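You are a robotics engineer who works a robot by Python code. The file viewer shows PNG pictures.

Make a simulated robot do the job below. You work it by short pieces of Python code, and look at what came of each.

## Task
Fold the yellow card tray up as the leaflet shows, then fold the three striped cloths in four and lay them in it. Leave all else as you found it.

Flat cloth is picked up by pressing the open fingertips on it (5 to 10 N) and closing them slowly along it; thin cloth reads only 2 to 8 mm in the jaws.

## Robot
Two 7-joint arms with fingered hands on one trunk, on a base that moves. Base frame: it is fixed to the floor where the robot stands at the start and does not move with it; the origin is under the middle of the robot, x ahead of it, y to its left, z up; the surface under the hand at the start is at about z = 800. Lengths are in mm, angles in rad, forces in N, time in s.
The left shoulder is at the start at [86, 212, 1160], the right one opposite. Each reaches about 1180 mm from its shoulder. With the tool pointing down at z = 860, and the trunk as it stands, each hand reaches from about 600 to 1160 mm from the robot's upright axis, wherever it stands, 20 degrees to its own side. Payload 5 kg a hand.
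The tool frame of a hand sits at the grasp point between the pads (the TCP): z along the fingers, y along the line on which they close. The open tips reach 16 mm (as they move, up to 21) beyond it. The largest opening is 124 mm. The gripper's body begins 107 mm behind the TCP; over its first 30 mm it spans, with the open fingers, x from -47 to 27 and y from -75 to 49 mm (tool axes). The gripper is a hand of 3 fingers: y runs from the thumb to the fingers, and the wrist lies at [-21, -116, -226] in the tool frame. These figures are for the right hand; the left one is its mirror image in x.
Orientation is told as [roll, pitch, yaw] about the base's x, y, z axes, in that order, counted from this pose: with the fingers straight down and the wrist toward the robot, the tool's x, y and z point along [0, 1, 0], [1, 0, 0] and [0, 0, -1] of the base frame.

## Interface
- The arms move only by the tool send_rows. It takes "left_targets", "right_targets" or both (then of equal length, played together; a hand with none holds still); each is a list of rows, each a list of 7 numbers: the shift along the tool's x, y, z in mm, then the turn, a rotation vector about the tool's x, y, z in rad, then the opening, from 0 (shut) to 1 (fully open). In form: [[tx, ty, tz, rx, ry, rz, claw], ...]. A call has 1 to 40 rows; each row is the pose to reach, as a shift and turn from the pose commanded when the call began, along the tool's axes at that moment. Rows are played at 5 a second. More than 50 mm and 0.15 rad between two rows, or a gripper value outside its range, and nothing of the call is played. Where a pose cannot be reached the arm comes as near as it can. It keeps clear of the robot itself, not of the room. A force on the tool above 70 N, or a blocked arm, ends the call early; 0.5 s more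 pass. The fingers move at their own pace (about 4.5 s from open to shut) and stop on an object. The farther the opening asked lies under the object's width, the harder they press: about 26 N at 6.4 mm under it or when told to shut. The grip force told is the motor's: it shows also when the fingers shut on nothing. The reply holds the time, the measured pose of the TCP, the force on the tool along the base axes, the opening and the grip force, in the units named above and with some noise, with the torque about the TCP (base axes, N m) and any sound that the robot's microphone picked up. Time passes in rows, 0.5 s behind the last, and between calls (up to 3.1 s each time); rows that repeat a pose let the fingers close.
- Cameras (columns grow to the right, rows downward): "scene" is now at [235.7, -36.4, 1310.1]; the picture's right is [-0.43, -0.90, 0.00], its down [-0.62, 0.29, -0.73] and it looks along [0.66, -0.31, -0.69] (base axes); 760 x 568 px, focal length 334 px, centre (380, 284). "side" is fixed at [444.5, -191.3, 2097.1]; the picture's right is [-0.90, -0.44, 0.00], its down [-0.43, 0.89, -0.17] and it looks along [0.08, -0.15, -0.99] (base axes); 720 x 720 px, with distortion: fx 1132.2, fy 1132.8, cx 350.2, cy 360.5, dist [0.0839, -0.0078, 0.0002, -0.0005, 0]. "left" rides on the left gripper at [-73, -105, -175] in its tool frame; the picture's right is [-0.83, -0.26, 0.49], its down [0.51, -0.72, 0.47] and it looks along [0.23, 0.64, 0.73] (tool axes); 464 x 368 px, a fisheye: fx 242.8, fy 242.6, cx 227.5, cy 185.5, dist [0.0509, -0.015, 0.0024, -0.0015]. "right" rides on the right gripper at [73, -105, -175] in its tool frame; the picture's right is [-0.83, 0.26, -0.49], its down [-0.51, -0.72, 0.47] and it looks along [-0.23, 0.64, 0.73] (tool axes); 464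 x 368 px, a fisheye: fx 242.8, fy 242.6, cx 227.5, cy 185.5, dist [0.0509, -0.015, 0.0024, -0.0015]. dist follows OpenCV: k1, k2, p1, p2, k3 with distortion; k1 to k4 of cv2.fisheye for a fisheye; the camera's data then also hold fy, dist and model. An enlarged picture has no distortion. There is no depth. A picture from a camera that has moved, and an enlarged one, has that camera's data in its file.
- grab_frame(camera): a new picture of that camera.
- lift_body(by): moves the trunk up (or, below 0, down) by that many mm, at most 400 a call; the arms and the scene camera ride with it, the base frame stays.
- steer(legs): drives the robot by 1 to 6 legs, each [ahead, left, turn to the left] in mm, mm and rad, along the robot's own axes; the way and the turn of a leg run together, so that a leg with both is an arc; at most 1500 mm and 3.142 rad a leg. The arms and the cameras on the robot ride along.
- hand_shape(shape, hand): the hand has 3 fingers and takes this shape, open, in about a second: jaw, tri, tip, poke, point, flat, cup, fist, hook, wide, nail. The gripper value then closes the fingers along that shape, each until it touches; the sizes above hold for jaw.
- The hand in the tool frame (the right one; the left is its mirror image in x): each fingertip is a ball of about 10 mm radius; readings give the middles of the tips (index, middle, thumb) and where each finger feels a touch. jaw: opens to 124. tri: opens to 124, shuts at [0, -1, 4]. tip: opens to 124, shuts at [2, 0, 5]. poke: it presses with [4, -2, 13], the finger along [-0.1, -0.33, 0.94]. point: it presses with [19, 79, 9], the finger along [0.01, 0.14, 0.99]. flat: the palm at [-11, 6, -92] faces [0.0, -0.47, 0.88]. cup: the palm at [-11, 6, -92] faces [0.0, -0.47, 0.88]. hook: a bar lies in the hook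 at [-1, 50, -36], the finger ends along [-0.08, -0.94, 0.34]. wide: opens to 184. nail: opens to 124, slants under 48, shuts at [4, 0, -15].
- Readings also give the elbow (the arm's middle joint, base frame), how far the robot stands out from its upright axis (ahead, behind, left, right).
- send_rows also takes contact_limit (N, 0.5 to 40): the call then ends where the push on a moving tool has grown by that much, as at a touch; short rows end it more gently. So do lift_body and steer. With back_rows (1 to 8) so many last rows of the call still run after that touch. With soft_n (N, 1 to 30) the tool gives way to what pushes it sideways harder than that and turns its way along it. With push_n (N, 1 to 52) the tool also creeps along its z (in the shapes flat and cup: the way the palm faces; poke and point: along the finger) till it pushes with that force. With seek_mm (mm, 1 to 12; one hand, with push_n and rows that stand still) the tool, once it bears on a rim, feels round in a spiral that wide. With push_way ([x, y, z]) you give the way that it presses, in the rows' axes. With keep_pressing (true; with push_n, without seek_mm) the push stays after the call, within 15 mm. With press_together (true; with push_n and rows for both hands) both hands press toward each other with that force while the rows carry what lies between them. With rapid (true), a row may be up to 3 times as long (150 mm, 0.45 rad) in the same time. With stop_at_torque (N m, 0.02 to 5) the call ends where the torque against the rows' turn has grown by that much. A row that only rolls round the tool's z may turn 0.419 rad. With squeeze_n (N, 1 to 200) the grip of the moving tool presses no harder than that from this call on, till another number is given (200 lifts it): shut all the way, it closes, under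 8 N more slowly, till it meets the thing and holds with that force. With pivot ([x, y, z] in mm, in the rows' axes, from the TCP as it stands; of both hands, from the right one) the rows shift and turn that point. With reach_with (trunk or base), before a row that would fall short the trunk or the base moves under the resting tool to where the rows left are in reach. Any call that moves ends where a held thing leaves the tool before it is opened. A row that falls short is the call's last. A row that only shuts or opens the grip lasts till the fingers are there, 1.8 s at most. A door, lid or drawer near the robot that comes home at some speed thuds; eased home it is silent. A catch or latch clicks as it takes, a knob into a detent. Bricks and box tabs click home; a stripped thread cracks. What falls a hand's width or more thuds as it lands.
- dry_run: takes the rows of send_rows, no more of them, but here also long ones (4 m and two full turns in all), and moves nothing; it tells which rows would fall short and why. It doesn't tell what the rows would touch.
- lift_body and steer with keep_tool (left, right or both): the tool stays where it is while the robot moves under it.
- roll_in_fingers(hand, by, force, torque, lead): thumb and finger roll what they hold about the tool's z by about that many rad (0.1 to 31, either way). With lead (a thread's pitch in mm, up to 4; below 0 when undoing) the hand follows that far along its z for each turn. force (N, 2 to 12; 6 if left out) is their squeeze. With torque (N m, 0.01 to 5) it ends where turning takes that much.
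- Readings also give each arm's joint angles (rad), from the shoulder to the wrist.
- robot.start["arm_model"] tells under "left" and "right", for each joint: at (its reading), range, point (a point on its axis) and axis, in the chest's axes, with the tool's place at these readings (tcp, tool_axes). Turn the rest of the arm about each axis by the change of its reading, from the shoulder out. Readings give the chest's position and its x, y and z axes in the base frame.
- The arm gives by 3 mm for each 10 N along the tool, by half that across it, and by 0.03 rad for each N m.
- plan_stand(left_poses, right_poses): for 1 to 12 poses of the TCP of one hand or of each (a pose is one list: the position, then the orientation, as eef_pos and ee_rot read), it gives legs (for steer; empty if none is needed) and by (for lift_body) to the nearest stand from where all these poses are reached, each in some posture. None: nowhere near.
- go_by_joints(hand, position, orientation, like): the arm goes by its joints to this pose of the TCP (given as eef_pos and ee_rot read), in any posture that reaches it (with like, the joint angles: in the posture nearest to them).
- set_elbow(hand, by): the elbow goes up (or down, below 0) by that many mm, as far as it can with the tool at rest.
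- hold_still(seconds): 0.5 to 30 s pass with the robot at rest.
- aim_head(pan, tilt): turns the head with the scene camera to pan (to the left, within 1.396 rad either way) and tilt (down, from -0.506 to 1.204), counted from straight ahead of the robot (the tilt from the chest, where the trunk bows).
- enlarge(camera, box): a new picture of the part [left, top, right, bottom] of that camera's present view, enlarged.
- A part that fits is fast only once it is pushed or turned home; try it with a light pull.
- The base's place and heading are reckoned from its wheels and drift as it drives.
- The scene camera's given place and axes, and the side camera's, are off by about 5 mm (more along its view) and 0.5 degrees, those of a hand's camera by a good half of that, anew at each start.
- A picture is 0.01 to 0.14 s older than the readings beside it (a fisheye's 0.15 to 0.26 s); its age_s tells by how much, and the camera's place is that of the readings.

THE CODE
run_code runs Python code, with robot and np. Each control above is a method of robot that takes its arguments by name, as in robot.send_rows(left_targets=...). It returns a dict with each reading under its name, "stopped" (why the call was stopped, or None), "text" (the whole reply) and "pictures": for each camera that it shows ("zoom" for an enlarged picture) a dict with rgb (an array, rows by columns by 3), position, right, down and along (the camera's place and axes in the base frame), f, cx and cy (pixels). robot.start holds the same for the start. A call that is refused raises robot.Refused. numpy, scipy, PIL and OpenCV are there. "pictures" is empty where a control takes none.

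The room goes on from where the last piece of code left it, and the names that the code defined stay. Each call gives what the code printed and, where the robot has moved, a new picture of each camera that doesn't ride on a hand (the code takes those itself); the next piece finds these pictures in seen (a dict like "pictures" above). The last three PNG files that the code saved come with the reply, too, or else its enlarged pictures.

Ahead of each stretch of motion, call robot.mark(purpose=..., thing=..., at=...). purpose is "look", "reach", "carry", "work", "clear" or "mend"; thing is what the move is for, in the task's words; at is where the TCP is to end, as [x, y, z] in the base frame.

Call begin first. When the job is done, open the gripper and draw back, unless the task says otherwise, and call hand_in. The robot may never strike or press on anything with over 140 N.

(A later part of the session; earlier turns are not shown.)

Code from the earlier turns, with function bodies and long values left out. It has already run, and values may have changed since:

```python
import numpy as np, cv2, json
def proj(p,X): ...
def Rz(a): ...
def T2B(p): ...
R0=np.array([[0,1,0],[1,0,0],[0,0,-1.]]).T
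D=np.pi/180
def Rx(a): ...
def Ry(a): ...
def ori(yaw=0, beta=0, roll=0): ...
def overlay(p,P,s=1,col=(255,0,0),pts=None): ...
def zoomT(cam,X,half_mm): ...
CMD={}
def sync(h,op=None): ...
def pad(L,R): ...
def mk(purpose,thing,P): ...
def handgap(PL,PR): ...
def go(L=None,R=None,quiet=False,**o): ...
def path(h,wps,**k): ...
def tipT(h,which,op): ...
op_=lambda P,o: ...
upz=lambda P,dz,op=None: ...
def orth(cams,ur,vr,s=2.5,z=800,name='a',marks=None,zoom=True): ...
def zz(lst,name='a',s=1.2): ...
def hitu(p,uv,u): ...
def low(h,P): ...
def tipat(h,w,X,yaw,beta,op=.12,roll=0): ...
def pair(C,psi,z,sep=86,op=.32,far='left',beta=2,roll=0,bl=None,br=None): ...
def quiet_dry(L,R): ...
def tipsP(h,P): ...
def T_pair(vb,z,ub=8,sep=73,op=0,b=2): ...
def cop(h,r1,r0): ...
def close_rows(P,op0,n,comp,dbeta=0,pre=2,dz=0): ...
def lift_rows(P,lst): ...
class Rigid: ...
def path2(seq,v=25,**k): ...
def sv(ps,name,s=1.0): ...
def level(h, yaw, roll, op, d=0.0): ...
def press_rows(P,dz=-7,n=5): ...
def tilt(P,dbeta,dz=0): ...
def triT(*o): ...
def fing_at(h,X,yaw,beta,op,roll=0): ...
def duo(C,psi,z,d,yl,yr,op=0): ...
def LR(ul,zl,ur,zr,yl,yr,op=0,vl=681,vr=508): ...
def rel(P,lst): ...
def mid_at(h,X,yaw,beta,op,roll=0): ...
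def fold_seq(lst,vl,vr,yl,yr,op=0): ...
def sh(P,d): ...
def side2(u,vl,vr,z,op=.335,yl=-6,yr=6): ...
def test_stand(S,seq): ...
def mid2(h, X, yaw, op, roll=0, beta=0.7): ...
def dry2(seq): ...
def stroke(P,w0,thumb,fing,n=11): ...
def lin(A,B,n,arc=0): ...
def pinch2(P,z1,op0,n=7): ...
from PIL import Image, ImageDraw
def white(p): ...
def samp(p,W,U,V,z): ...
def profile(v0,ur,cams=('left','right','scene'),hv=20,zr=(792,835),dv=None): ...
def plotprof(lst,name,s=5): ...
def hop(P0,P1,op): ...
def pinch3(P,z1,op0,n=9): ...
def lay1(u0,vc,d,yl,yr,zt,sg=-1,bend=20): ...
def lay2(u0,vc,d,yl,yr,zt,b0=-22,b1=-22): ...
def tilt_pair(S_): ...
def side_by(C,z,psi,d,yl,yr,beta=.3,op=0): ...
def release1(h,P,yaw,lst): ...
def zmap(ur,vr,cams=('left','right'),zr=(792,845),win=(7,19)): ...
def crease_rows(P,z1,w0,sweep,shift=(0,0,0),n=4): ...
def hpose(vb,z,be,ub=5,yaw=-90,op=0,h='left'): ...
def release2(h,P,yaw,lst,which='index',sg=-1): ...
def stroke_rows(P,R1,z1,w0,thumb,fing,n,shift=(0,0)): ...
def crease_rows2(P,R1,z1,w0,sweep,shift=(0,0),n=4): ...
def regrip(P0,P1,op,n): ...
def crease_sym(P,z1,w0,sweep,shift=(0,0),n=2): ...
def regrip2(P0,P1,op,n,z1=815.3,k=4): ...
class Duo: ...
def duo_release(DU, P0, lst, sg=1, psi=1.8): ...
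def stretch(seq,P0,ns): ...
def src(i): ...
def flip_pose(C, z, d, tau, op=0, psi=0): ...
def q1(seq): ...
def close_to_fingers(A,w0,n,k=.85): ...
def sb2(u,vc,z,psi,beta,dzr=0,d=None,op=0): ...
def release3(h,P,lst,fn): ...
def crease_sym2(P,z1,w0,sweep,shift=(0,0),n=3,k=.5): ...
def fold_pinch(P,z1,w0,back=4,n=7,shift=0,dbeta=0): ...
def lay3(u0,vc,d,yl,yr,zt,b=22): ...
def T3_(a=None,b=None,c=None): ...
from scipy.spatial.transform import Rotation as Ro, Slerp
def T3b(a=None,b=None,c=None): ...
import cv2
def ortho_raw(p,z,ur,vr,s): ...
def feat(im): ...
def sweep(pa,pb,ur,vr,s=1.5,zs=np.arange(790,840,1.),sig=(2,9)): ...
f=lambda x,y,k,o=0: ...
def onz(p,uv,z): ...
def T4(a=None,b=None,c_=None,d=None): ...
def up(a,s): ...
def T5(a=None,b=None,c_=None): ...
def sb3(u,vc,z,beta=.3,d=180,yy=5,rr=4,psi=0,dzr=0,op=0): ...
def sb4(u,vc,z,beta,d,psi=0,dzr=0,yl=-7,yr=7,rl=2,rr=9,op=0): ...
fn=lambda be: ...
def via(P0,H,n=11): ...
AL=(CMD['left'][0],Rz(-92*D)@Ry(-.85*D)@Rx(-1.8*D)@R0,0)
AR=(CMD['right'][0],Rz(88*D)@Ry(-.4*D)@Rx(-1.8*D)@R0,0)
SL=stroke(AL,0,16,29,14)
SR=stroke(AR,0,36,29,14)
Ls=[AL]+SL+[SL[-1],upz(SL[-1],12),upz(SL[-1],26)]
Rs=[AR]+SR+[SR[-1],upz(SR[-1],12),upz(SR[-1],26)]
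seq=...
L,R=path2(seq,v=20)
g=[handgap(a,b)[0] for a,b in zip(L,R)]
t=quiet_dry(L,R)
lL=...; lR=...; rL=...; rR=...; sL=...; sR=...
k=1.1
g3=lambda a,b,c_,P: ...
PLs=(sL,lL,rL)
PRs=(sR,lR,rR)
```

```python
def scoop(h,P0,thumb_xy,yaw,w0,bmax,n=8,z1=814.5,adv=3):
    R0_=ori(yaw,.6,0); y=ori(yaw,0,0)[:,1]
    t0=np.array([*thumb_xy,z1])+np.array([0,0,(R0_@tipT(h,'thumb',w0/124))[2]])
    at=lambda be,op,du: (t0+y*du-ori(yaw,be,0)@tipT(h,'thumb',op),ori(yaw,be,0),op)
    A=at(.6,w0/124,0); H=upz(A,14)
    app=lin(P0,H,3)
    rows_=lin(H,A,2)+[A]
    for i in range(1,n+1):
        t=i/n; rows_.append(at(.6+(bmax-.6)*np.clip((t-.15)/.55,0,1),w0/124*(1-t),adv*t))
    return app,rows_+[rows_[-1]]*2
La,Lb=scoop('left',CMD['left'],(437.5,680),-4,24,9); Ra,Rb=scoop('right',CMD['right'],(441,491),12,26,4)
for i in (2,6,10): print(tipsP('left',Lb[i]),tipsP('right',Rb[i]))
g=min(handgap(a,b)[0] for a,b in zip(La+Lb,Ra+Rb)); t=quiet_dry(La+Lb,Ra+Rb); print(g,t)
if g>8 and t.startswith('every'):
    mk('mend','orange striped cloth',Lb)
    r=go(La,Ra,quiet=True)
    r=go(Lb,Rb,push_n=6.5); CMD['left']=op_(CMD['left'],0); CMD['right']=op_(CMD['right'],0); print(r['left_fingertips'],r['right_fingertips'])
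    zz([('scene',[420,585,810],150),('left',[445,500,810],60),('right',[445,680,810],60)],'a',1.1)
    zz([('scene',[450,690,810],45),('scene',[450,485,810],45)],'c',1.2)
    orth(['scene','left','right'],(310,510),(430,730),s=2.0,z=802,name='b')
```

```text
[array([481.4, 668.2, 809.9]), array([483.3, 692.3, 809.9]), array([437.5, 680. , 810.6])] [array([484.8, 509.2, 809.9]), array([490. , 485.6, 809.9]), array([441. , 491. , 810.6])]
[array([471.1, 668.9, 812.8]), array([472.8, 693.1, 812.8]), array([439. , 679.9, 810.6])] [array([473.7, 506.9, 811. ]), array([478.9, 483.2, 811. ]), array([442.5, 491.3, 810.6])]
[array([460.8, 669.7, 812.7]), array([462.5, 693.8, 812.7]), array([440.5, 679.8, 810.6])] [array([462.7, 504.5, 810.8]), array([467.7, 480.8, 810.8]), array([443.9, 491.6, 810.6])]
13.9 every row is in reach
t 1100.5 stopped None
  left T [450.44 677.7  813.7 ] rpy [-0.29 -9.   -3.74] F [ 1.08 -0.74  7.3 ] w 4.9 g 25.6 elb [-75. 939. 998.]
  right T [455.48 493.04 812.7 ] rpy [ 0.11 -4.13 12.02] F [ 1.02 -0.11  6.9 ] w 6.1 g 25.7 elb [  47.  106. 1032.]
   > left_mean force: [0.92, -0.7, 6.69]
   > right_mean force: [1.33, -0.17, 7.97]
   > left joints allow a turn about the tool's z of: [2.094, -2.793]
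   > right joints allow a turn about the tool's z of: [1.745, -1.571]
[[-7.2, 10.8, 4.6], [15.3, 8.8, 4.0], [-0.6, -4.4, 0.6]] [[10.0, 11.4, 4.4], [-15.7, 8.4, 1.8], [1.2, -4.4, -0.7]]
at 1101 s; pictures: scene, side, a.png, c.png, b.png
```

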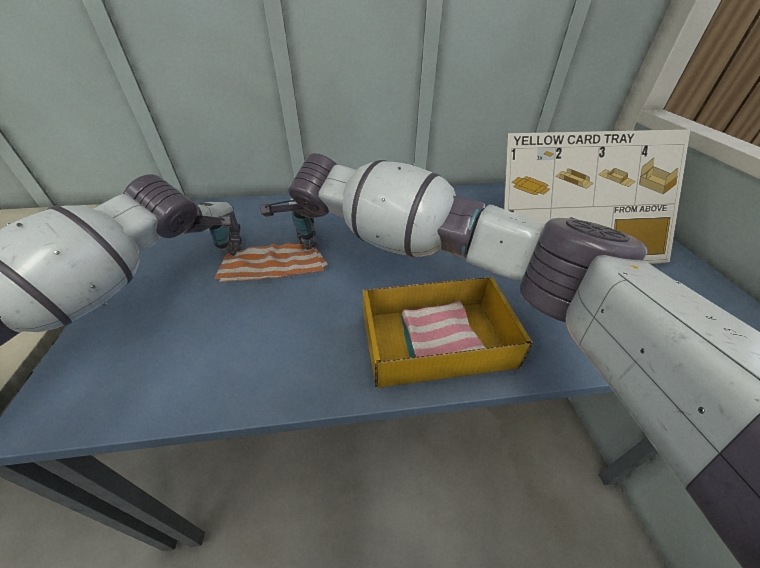

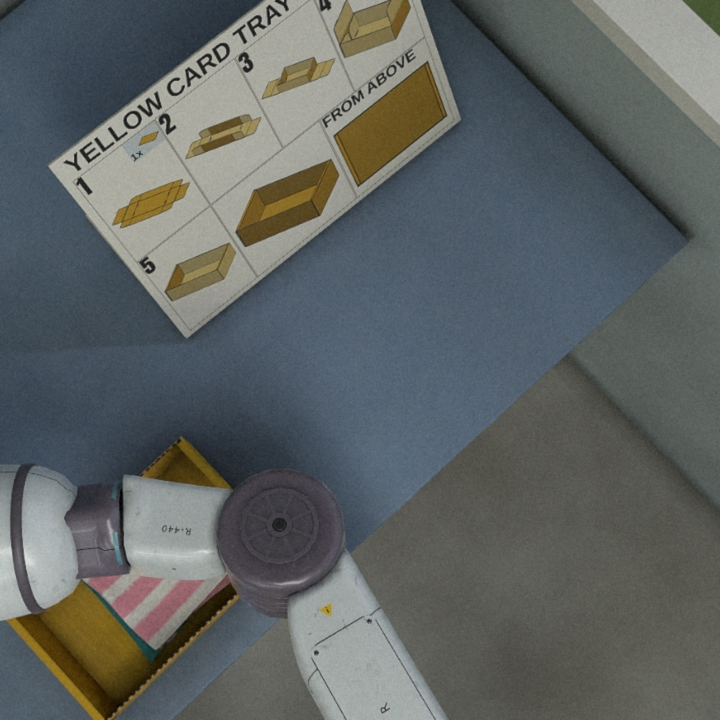

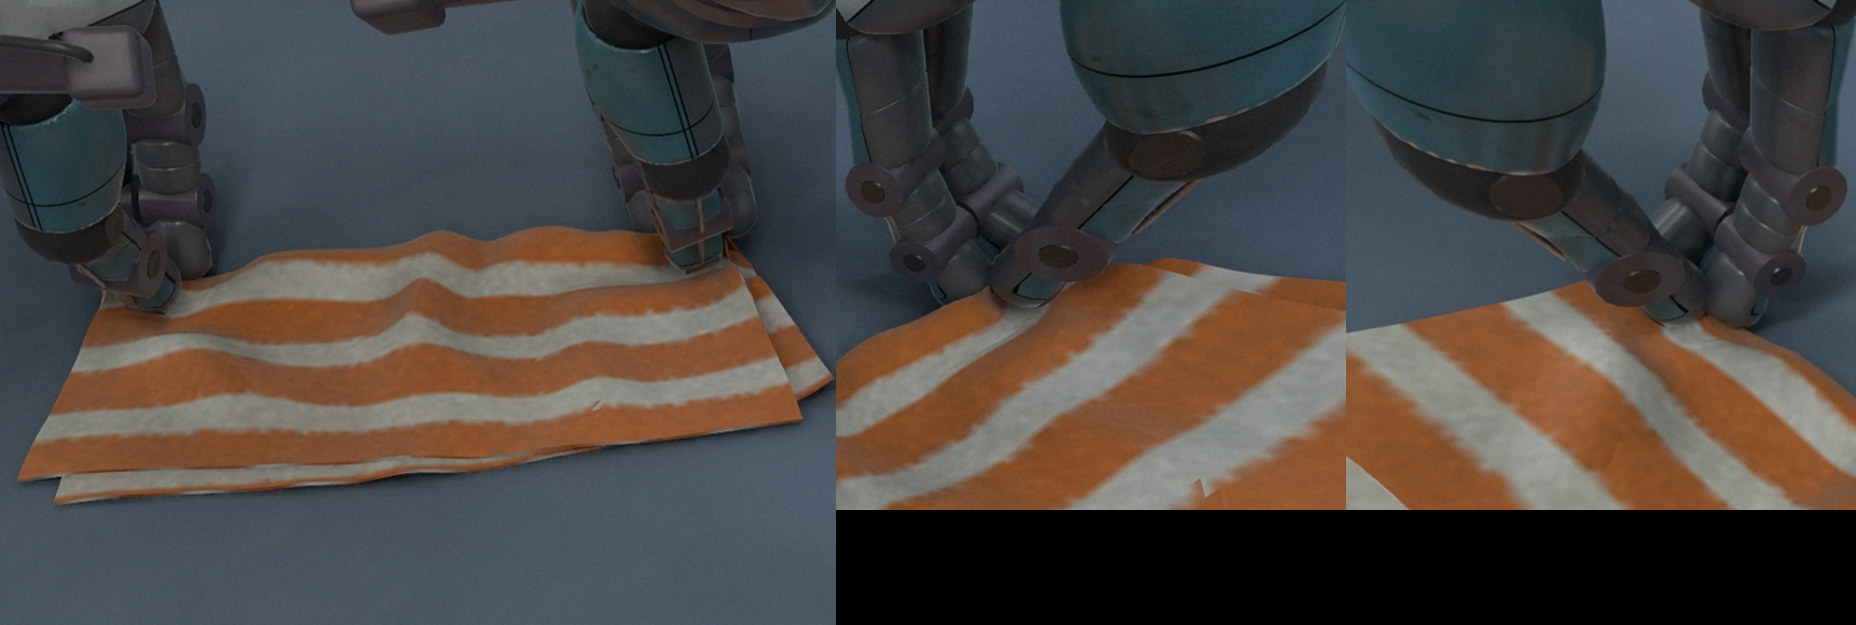

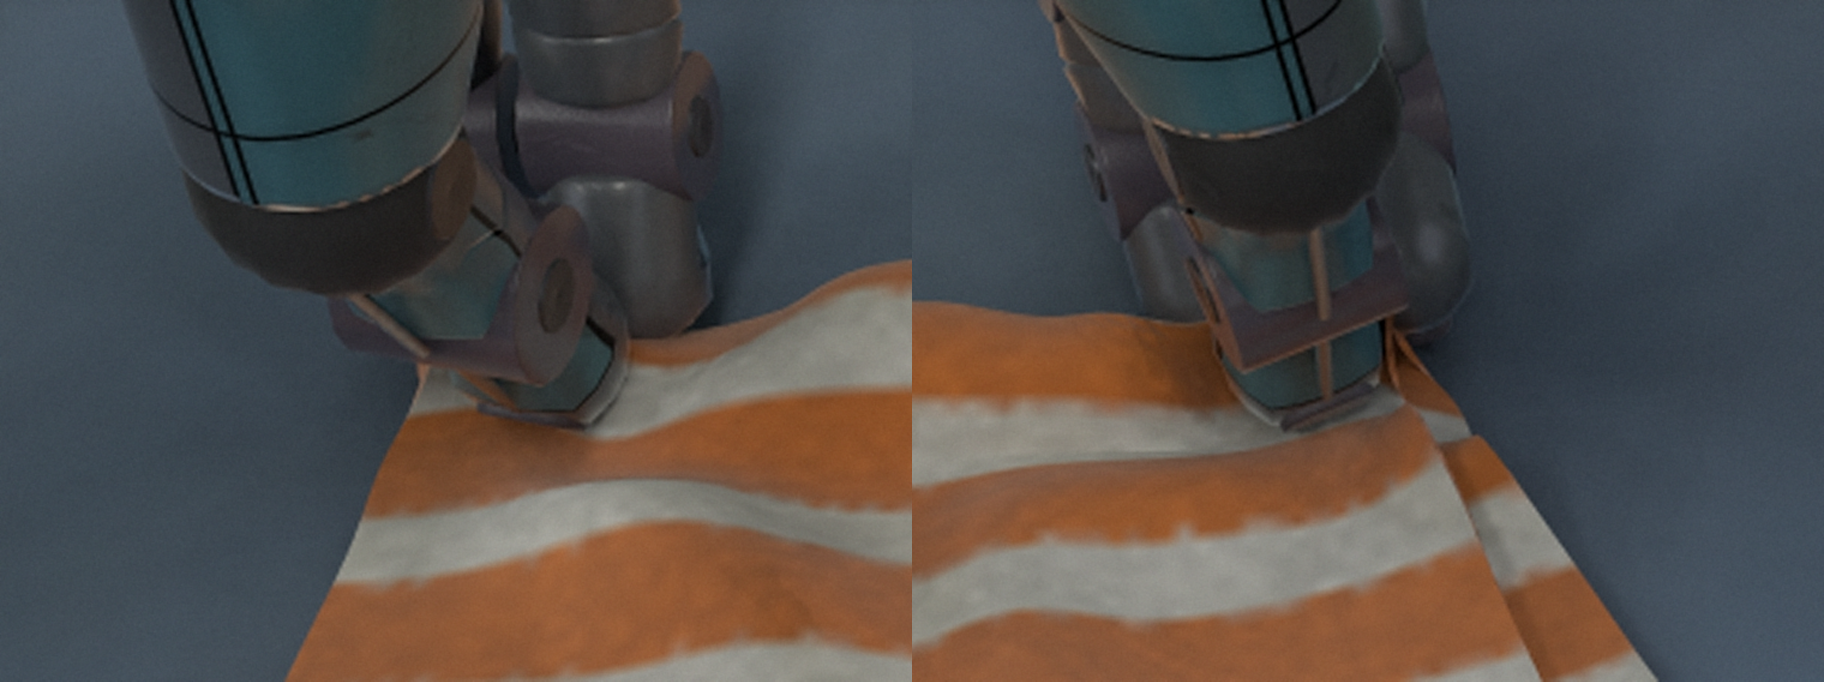

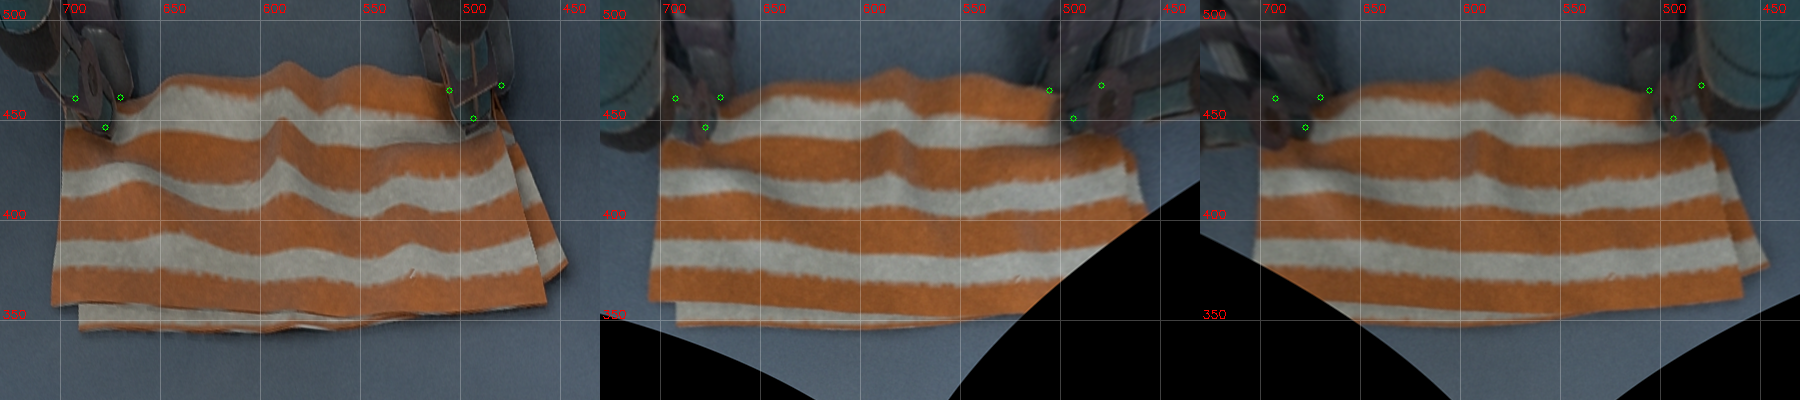

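```python
PL,PR=CMD['left'],CMD['right']
L=[upz(PL,6),upz(PL,14)]; R=[upz(PR,6),upz(PR,14)]
K=dict(yl=-4,yr=6,rl=0,rr=0)
seq=[((np.array([438,681,860.]),ori(-4,3,0),0),(np.array([441,490,860.]),ori(9,1,0),0)),sb4(385,585,920,-8,197,**K),sb4(330,585,940,-18,202,**K)]
L2=path('left',[s[0] for s in seq],n=13,start=L[-1]); R2=path('right',[s[1] for s in seq],n=13,start=R[-1]); L+=L2; R+=R2
g=[handgap(a,b)[0] for a,b in zip(L,R)]; t=quiet_dry(L,R); print(len(L),len(R),np.round(g),t)
if t.startswith('every') and min(g)>10:
    mk('mend','orange striped cloth',R)
    r=go(L,R)
    c=np.array([315,585,880.])
    ps=zoomT('scene',c,170); pl_=zoomT('left',c,140); pr_=zoomT('right',c,140)
    Image.fromarray(np.hstack([np.pad(im,((0,653-im.shape[0]),(0,0),(0,0))) for im in (overlay(p,{},1.15) for p in (ps,pl_,pr_))])).save('a.png')
    zz([('scene',[320,690,885],75),('scene',[320,480,885],75)],'b',1.25)
```

```text
15 15 [23. 23. 21. 19. 17. 15. 14. 13. 13. 14. 15. 16. 18. 19. 19.] every row is in reach
t 1104.4 stopped None
  left T [330.57 686.96 934.9 ] rpy [-1.32 17.82 -4.2 ] F [-0.11 -0.26  0.  ] w 0.0 g 26.0 elb [ -65.  956. 1072.]
  right T [329.81 484.81 934.9 ] rpy [ 2.01 17.88  6.23] F [-0.26  0.87 -0.9 ] w 5.8 g 25.9 elb [  56.   88. 1092.]
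   > left joints allow a turn about the tool's z of: [1.92, -2.269]
   > right joints allow a turn about the tool's z of: [1.92, -2.094]
at 1106 s; pictures: scene, side, a.png, b.png
```

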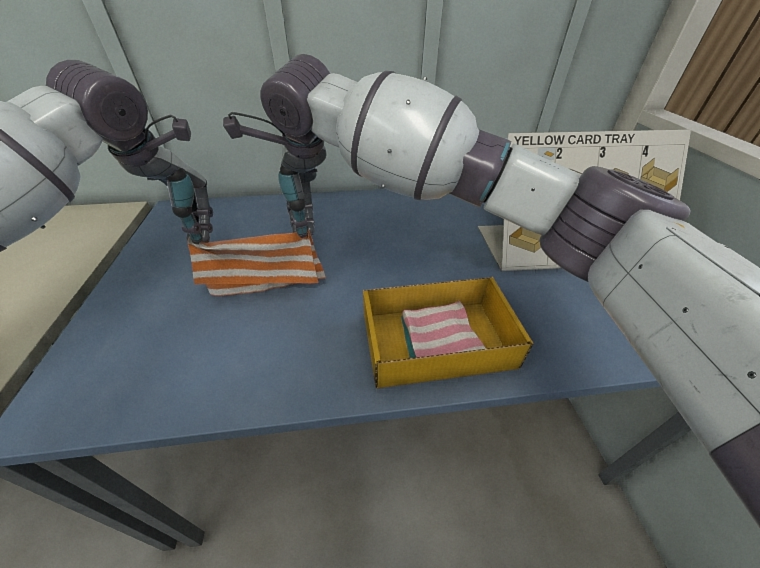

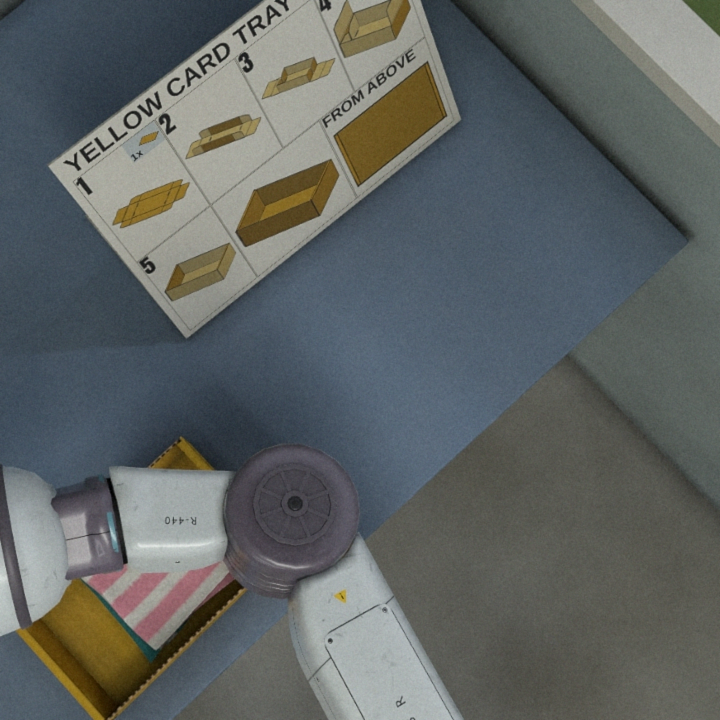

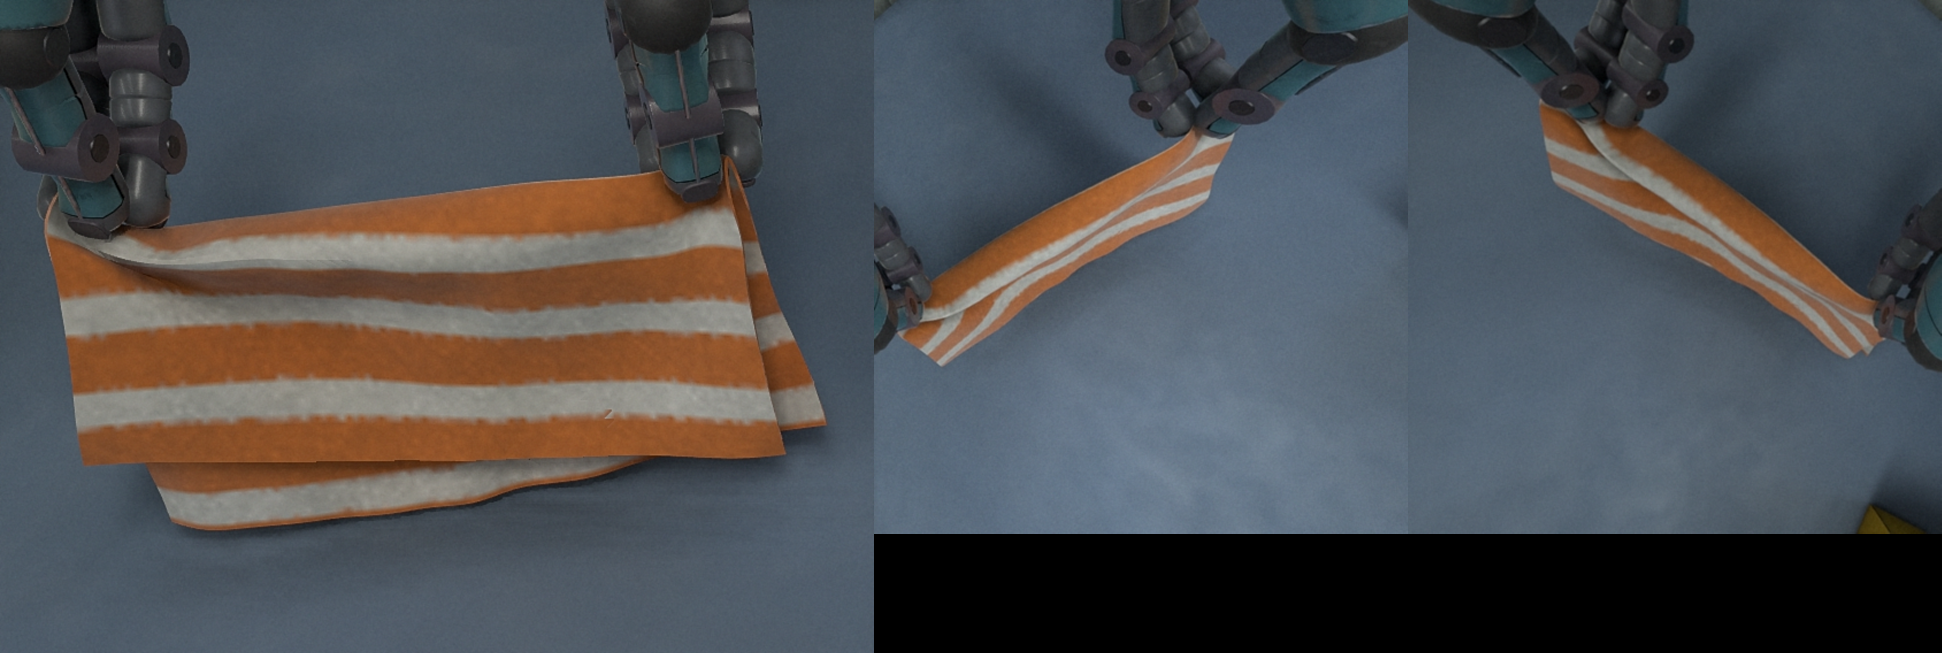

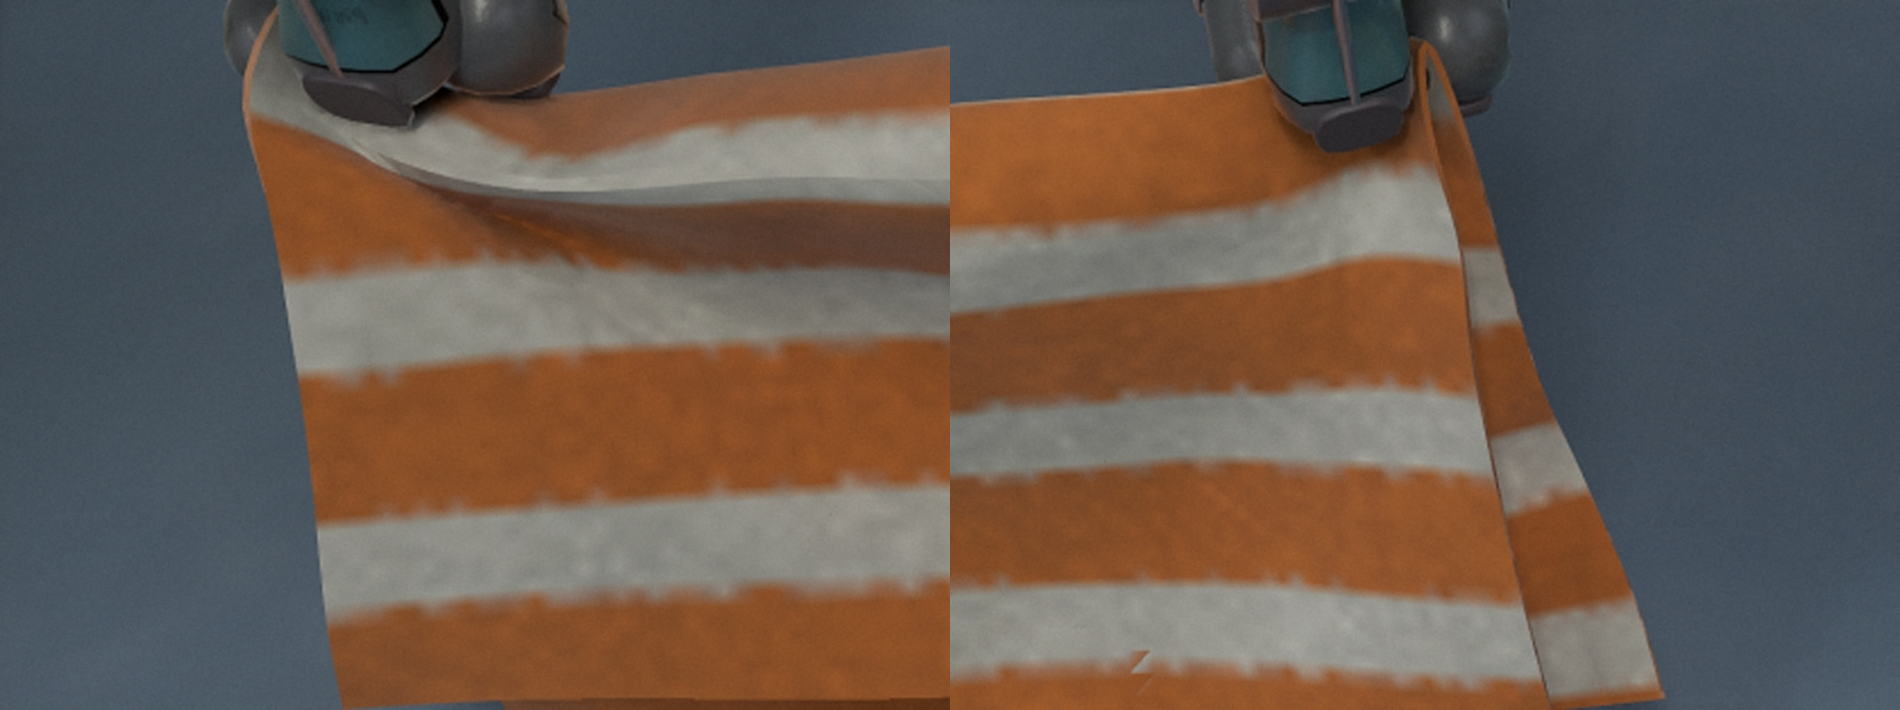

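```python
sync('left',0); sync('right',0)
PL,PR=CMD['left'],CMD['right']
RR1=ori(8,0,-36); pR1=np.array([330,490,1088.]); RL1=ori(-12,0,-52)
sr=Slerp([0,1],Ro.from_matrix([PR[1],RR1])); sl=Slerp([0,1],Ro.from_matrix([PL[1],RL1]))
L=[];R=[]; n=12
for i in range(1,n+1):
    t=i/n; s=t*t*(3-2*t)*.5+.5*t; a=56*D*s
    pr=PR[0]*(1-s)+pR1*s; pl=pr+np.array([8*s,200*np.cos(a),-200*np.sin(a)])
    L.append((pl,sl(s).as_matrix(),0)); R.append((pr,sr(s).as_matrix(),0))
zf=RL1[:,2]; P_=L[-1]
L+=[(P_[0],RL1,.12),(P_[0]-zf*5,RL1,.2),(P_[0]-zf*15,RL1,.26),(P_[0]-zf*28+[0,0,4],RL1,.31),(P_[0]-zf*38+[0,0,8],RL1,.35),(P_[0]-zf*42+[0,0,10],RL1,.38)]
L,R=pad(L,R)
g=[handgap(a,b)[0] for a,b in zip(L,R)]; t=quiet_dry(L,R); print(len(L),np.round(g),t,L[-1][0])
if t.startswith('every') and min(g)>10:
    mk('mend','orange striped cloth',R)
    r=go(L,R)
    c=np.array([335,530,950.])
    ps=zoomT('scene',c,190); pl_=zoomT('left',[335,550,920],130); pr_=zoomT('right',c,140)
    Image.fromarray(np.hstack([np.pad(im,((0,653-im.shape[0]),(0,0),(0,0))) for im in (overlay(p,{},1.15) for p in (ps,pl_,pr_))])).save('a.png')
```

```text
18 [21. 27. 34. 41. 49. 57. 64. 71. 76. 81. 84. 87. 87. 88. 90. 92. 94. 95.] every row is in reach [344.88 634.21 958.05]
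t 1110.4 stopped None
  left T [344.08 633.68 957.6 ] rpy [-51.62   0.17 -11.99] F [ 0.01 -0.54 -0.1 ] w 43.8 g 0.1 elb [-138.  983.  979.]
  right T [ 329.43  490.3  1087.6 ] rpy [-35.98   0.17   8.23] F [-0.6  -0.37 -0.8 ] w 5.8 g 25.9 elb [  63.  167. 1256.]
   > left joints allow a turn about the tool's z of: [1.92, -2.618]
   > right joints allow a turn about the tool's z of: [1.571, -2.094]
at 1113 s; pictures: scene, side, a.png
```

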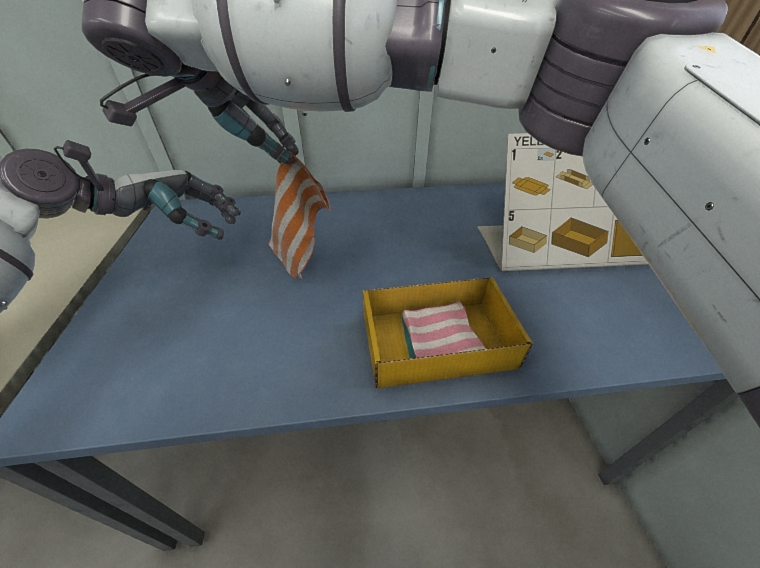

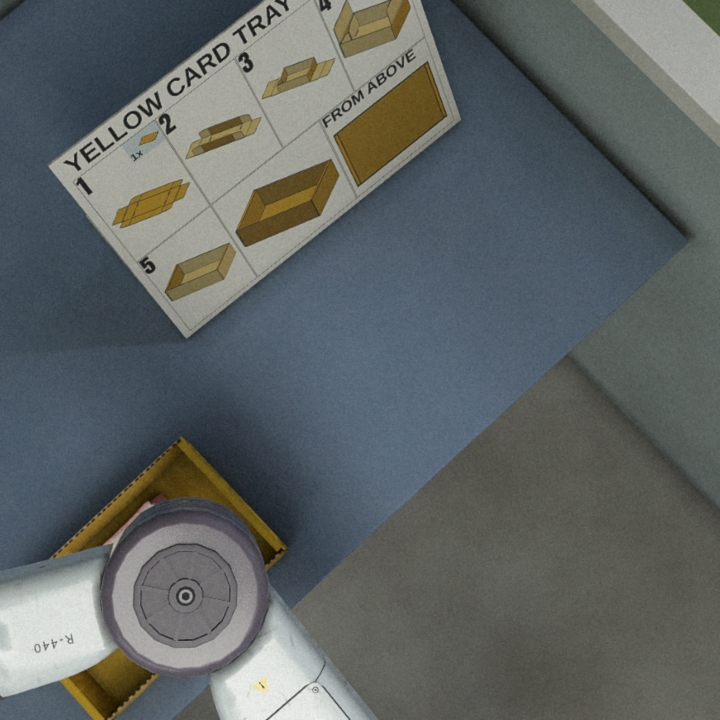

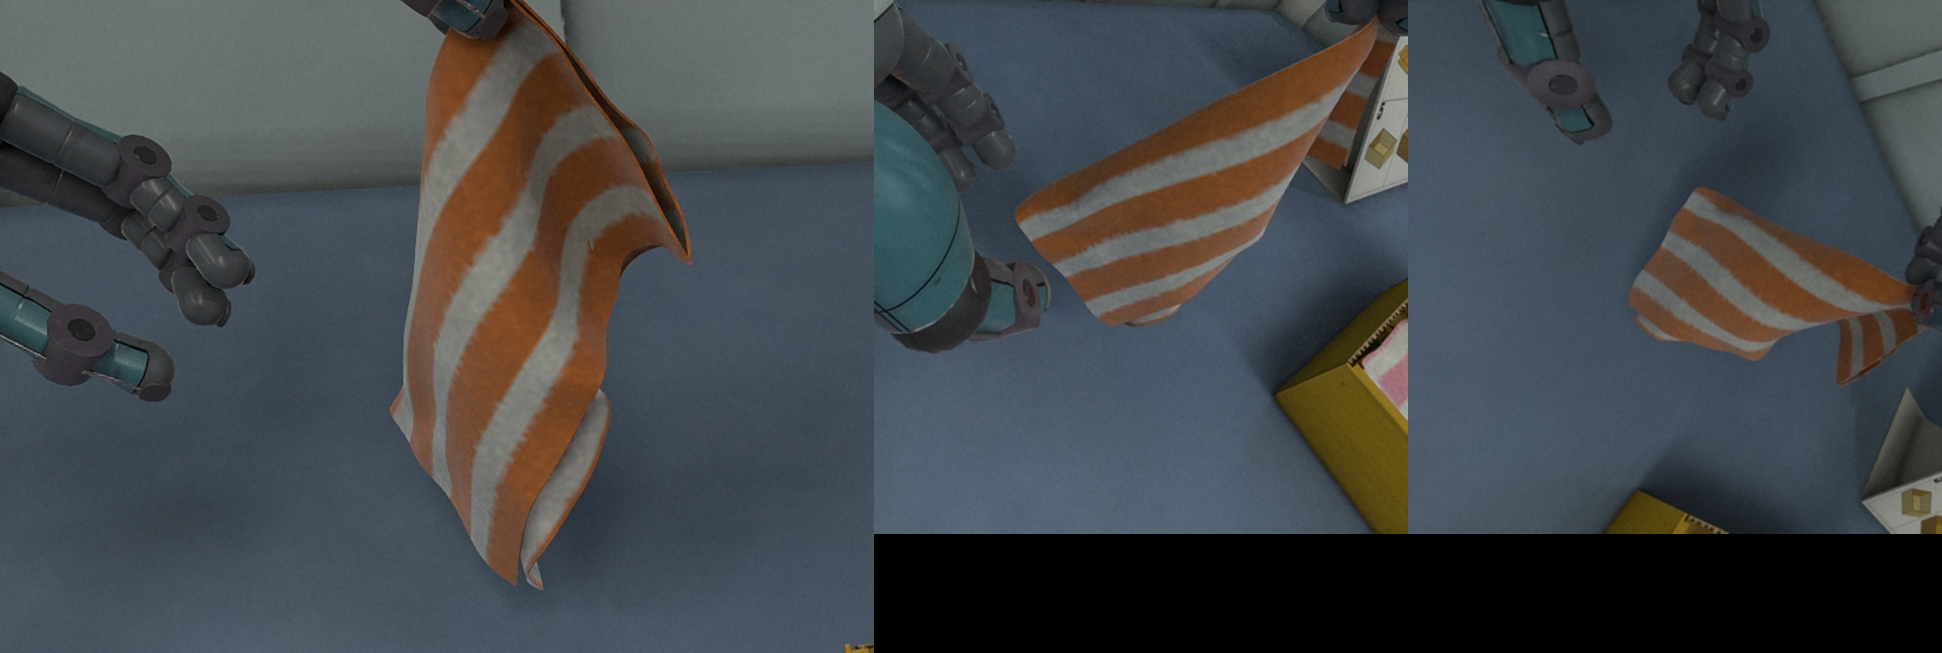

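```python
sync('left',.38); sync('right',0)
print('fold end',T4((390,410),(1016,218),(1700,188)))
print('w5 near',T4((412,443),(1032,240),(1683,208)),'w5 far',T4((393,412),(1018,223),(1694,194)))
print('w6',T4((433,478),(1052,264),(1665,233)),T4((450,497),(1068,280),(1660,250)))
print('w7',T4((472,540),(1090,306),(1640,275)),T4((487,560),(1100,320),(1631,290)))
print('corner near',T4((515,583),(1112,326),(1630,305)))
print('corner far',T4((541,588),(1127,322),(1638,322)))
sF=zoomT('scene',[345,535,900],70); lF=zoomT('left',[345,535,905],65); rF=zoomT('right',[345,535,905],65)
Image.fromarray(np.hstack([overlay(lF,{},2),overlay(rF,{},2)])).save('a.png'); Image.fromarray(overlay(sF,{},1.3)).save('b.png')
```

```text
fold end (array([377.1, 558.7, 873.2]), [4.2, 8.0, 11.8])
w5 near (array([360.8, 549.5, 863.5]), [2.9, 7.0, 9.4]) w5 far (array([372.6, 557.5, 872.5]), [2.9, 8.2, 10.1])
w6 (array([340.7, 539.6, 856.2]), [2.4, 5.9, 7.7]) (array([328.1, 531.2, 853.9]), [2.2, 7.2, 8.8])
w7 (array([307.2, 521.4, 845.3]), [2.2, 5.5, 7.4]) (array([297. , 515.1, 840.2]), [1.6, 6.0, 7.1])
corner near (array([290.3, 502.9, 832. ]), [2.4, 5.0, 7.2])
corner far (array([285.8, 489.3, 832.9]), [4.2, 3.9, 7.9])
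at 1115 s; pictures: a.png, b.png
```

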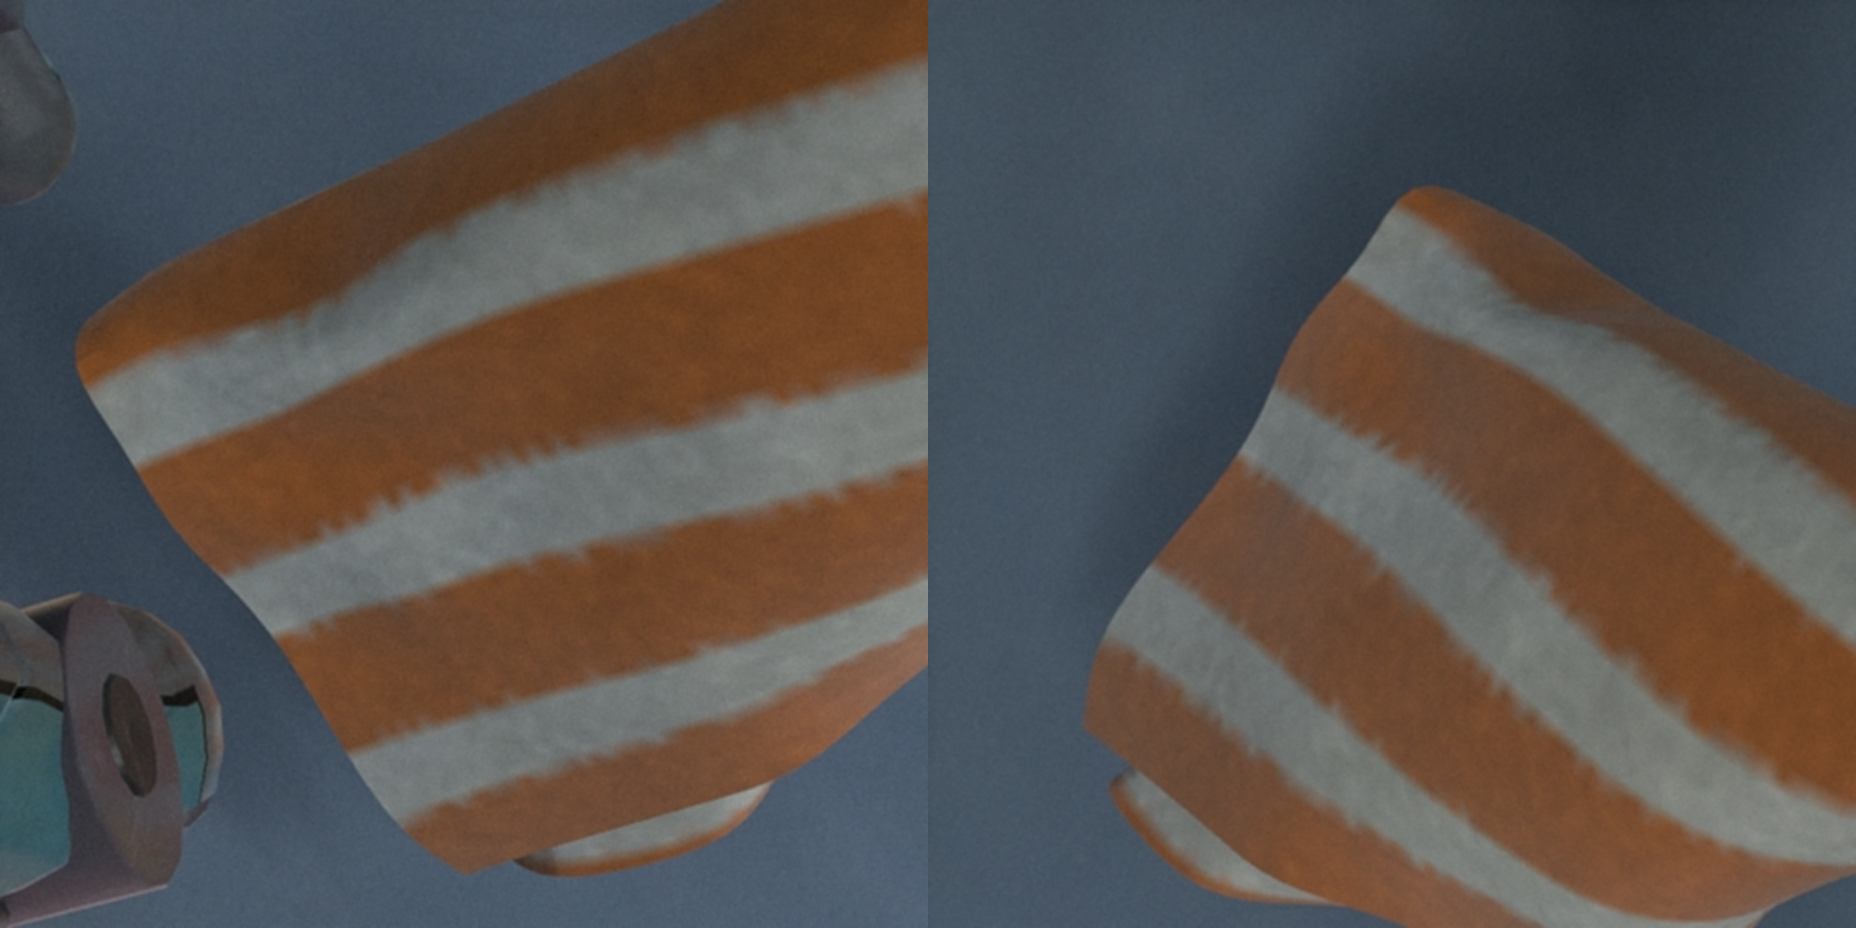

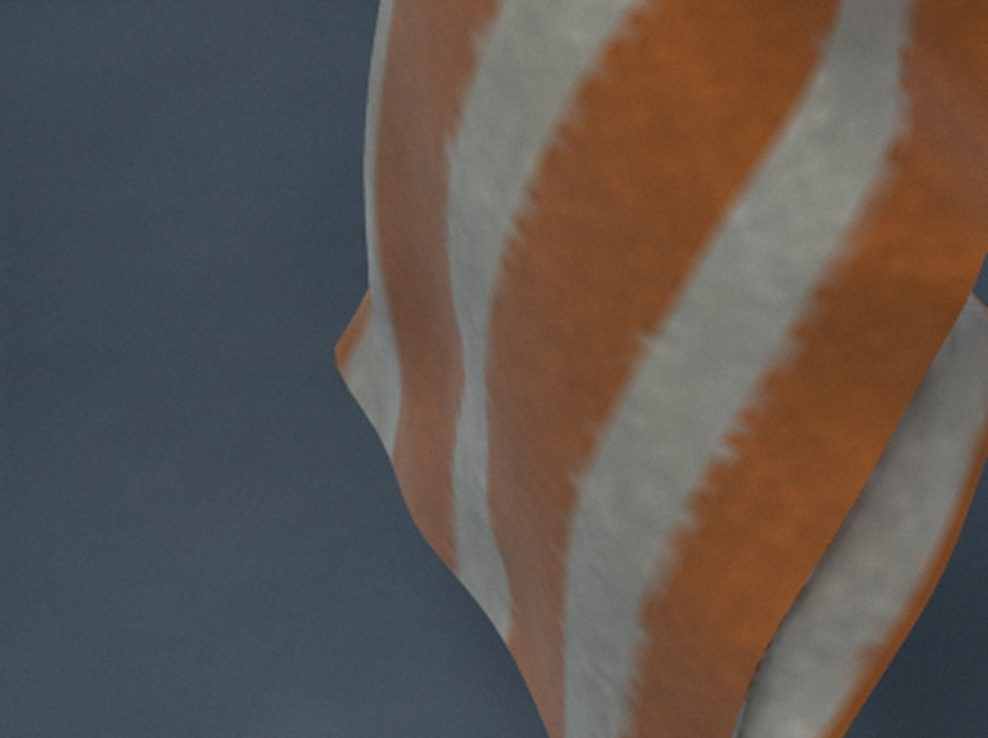

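```python
RR2=ori(33,0,-36)
GL=mid_at('left',[332,543,912],-32,0,.38,-58); zf=GL[1][:,2]; pre=(GL[0]-zf*58,GL[1],.38)
n=10; R=lin(CMD['right'],(CMD['right'][0],RR2,0),n); L=lin(CMD['left'],pre,n)
R=[(p,Slerp([0,1],Ro.from_matrix([CMD['right'][1],RR2]))(s_).as_matrix(),0) for (p,_,_),s_ in zip(R,(1-np.cos(np.pi*np.arange(1,n+1)/n))/2)]
g=[handgap(a,b)[0] for a,b in zip(L,R)]; t=quiet_dry(L+[GL],R); print(np.round(g),t,handgap(GL,R[-1]),pre[0])
if t.startswith('every') and min(g)>10:
    mk('mend','orange striped cloth',L)
    r=go(L,R)
```

```text
[100. 110. 122. 138. 140. 138. 137. 136. 134. 133.] every row is in reach (np.float64(127.6), 'palm', 'index1') [360.51 587.81 945.19]
t 1117.5 stopped None
  left T [360.93 588.14 945.5 ] rpy [-58.27  -0.17 -32.27] F [ 0.22 -0.01  0.  ] w 46.4 g 0.1 elb [-59. 900. 968.]
  right T [ 329.93  490.41 1087.9 ] rpy [-36.27   0.    32.64] F [-1.02 -0.66 -1.2 ] w 5.8 g 25.9 elb [  54.   99. 1250.]
   > left joints allow a turn about the tool's z of: [1.047, -2.269]
   > right joints allow a turn about the tool's z of: [2.443, -2.618]
at 1118 s; pictures: scene, side
```

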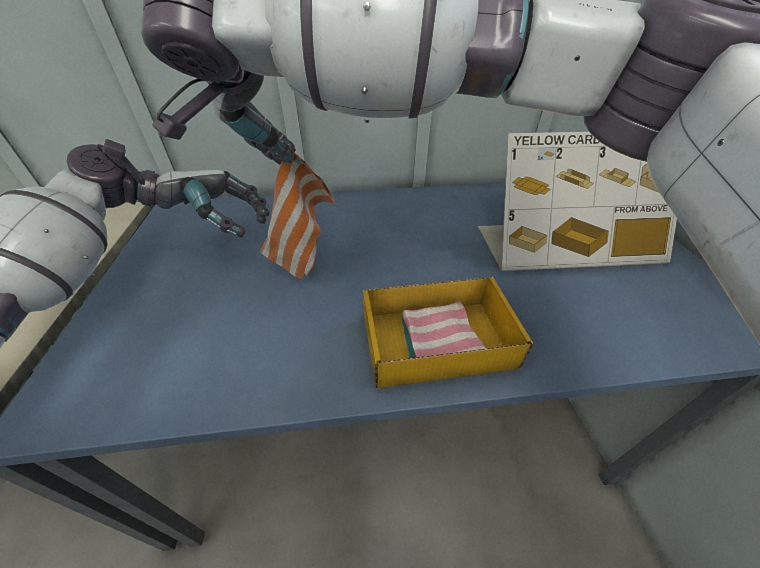

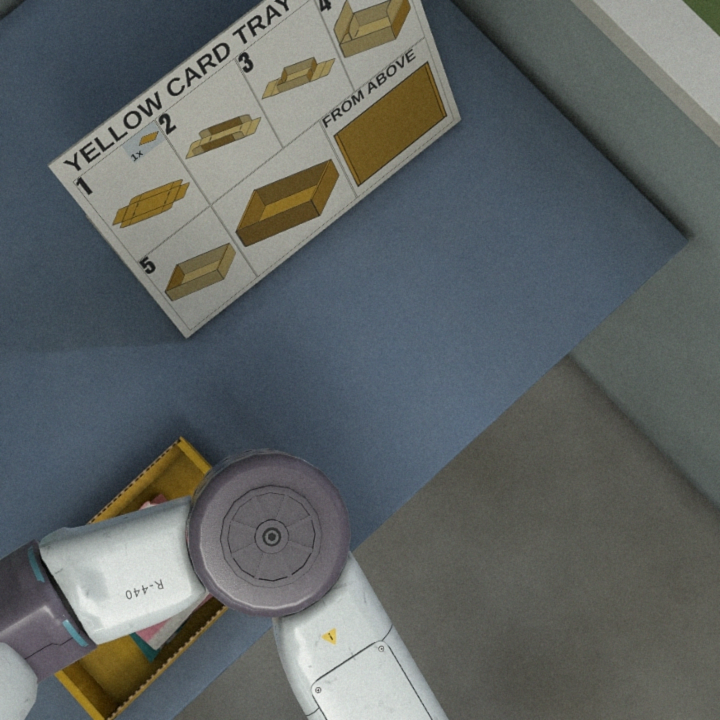

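```python
sF=zoomT('scene',[335,550,910],80); lF=zoomT('left',[335,550,910],70); rF=zoomT('right',[335,550,910],70)
ims=[]
for p,k_ in ((sF,1.3),(lF,2),(rF,2)):
    im=np.array(overlay(p,{},k_)).copy()
    for X in tipsP('left',GL):
        uv=proj(p,T2B(X))[0]*k_; cv2.circle(im,(int(uv[0]),int(uv[1])),6,(0,255,0),1)
    ims.append(im)
Image.fromarray(np.hstack(ims[1:])).save('a.png'); Image.fromarray(ims[0]).save('b.png')
```

```text
at 1119 s; pictures: a.png, b.png
```

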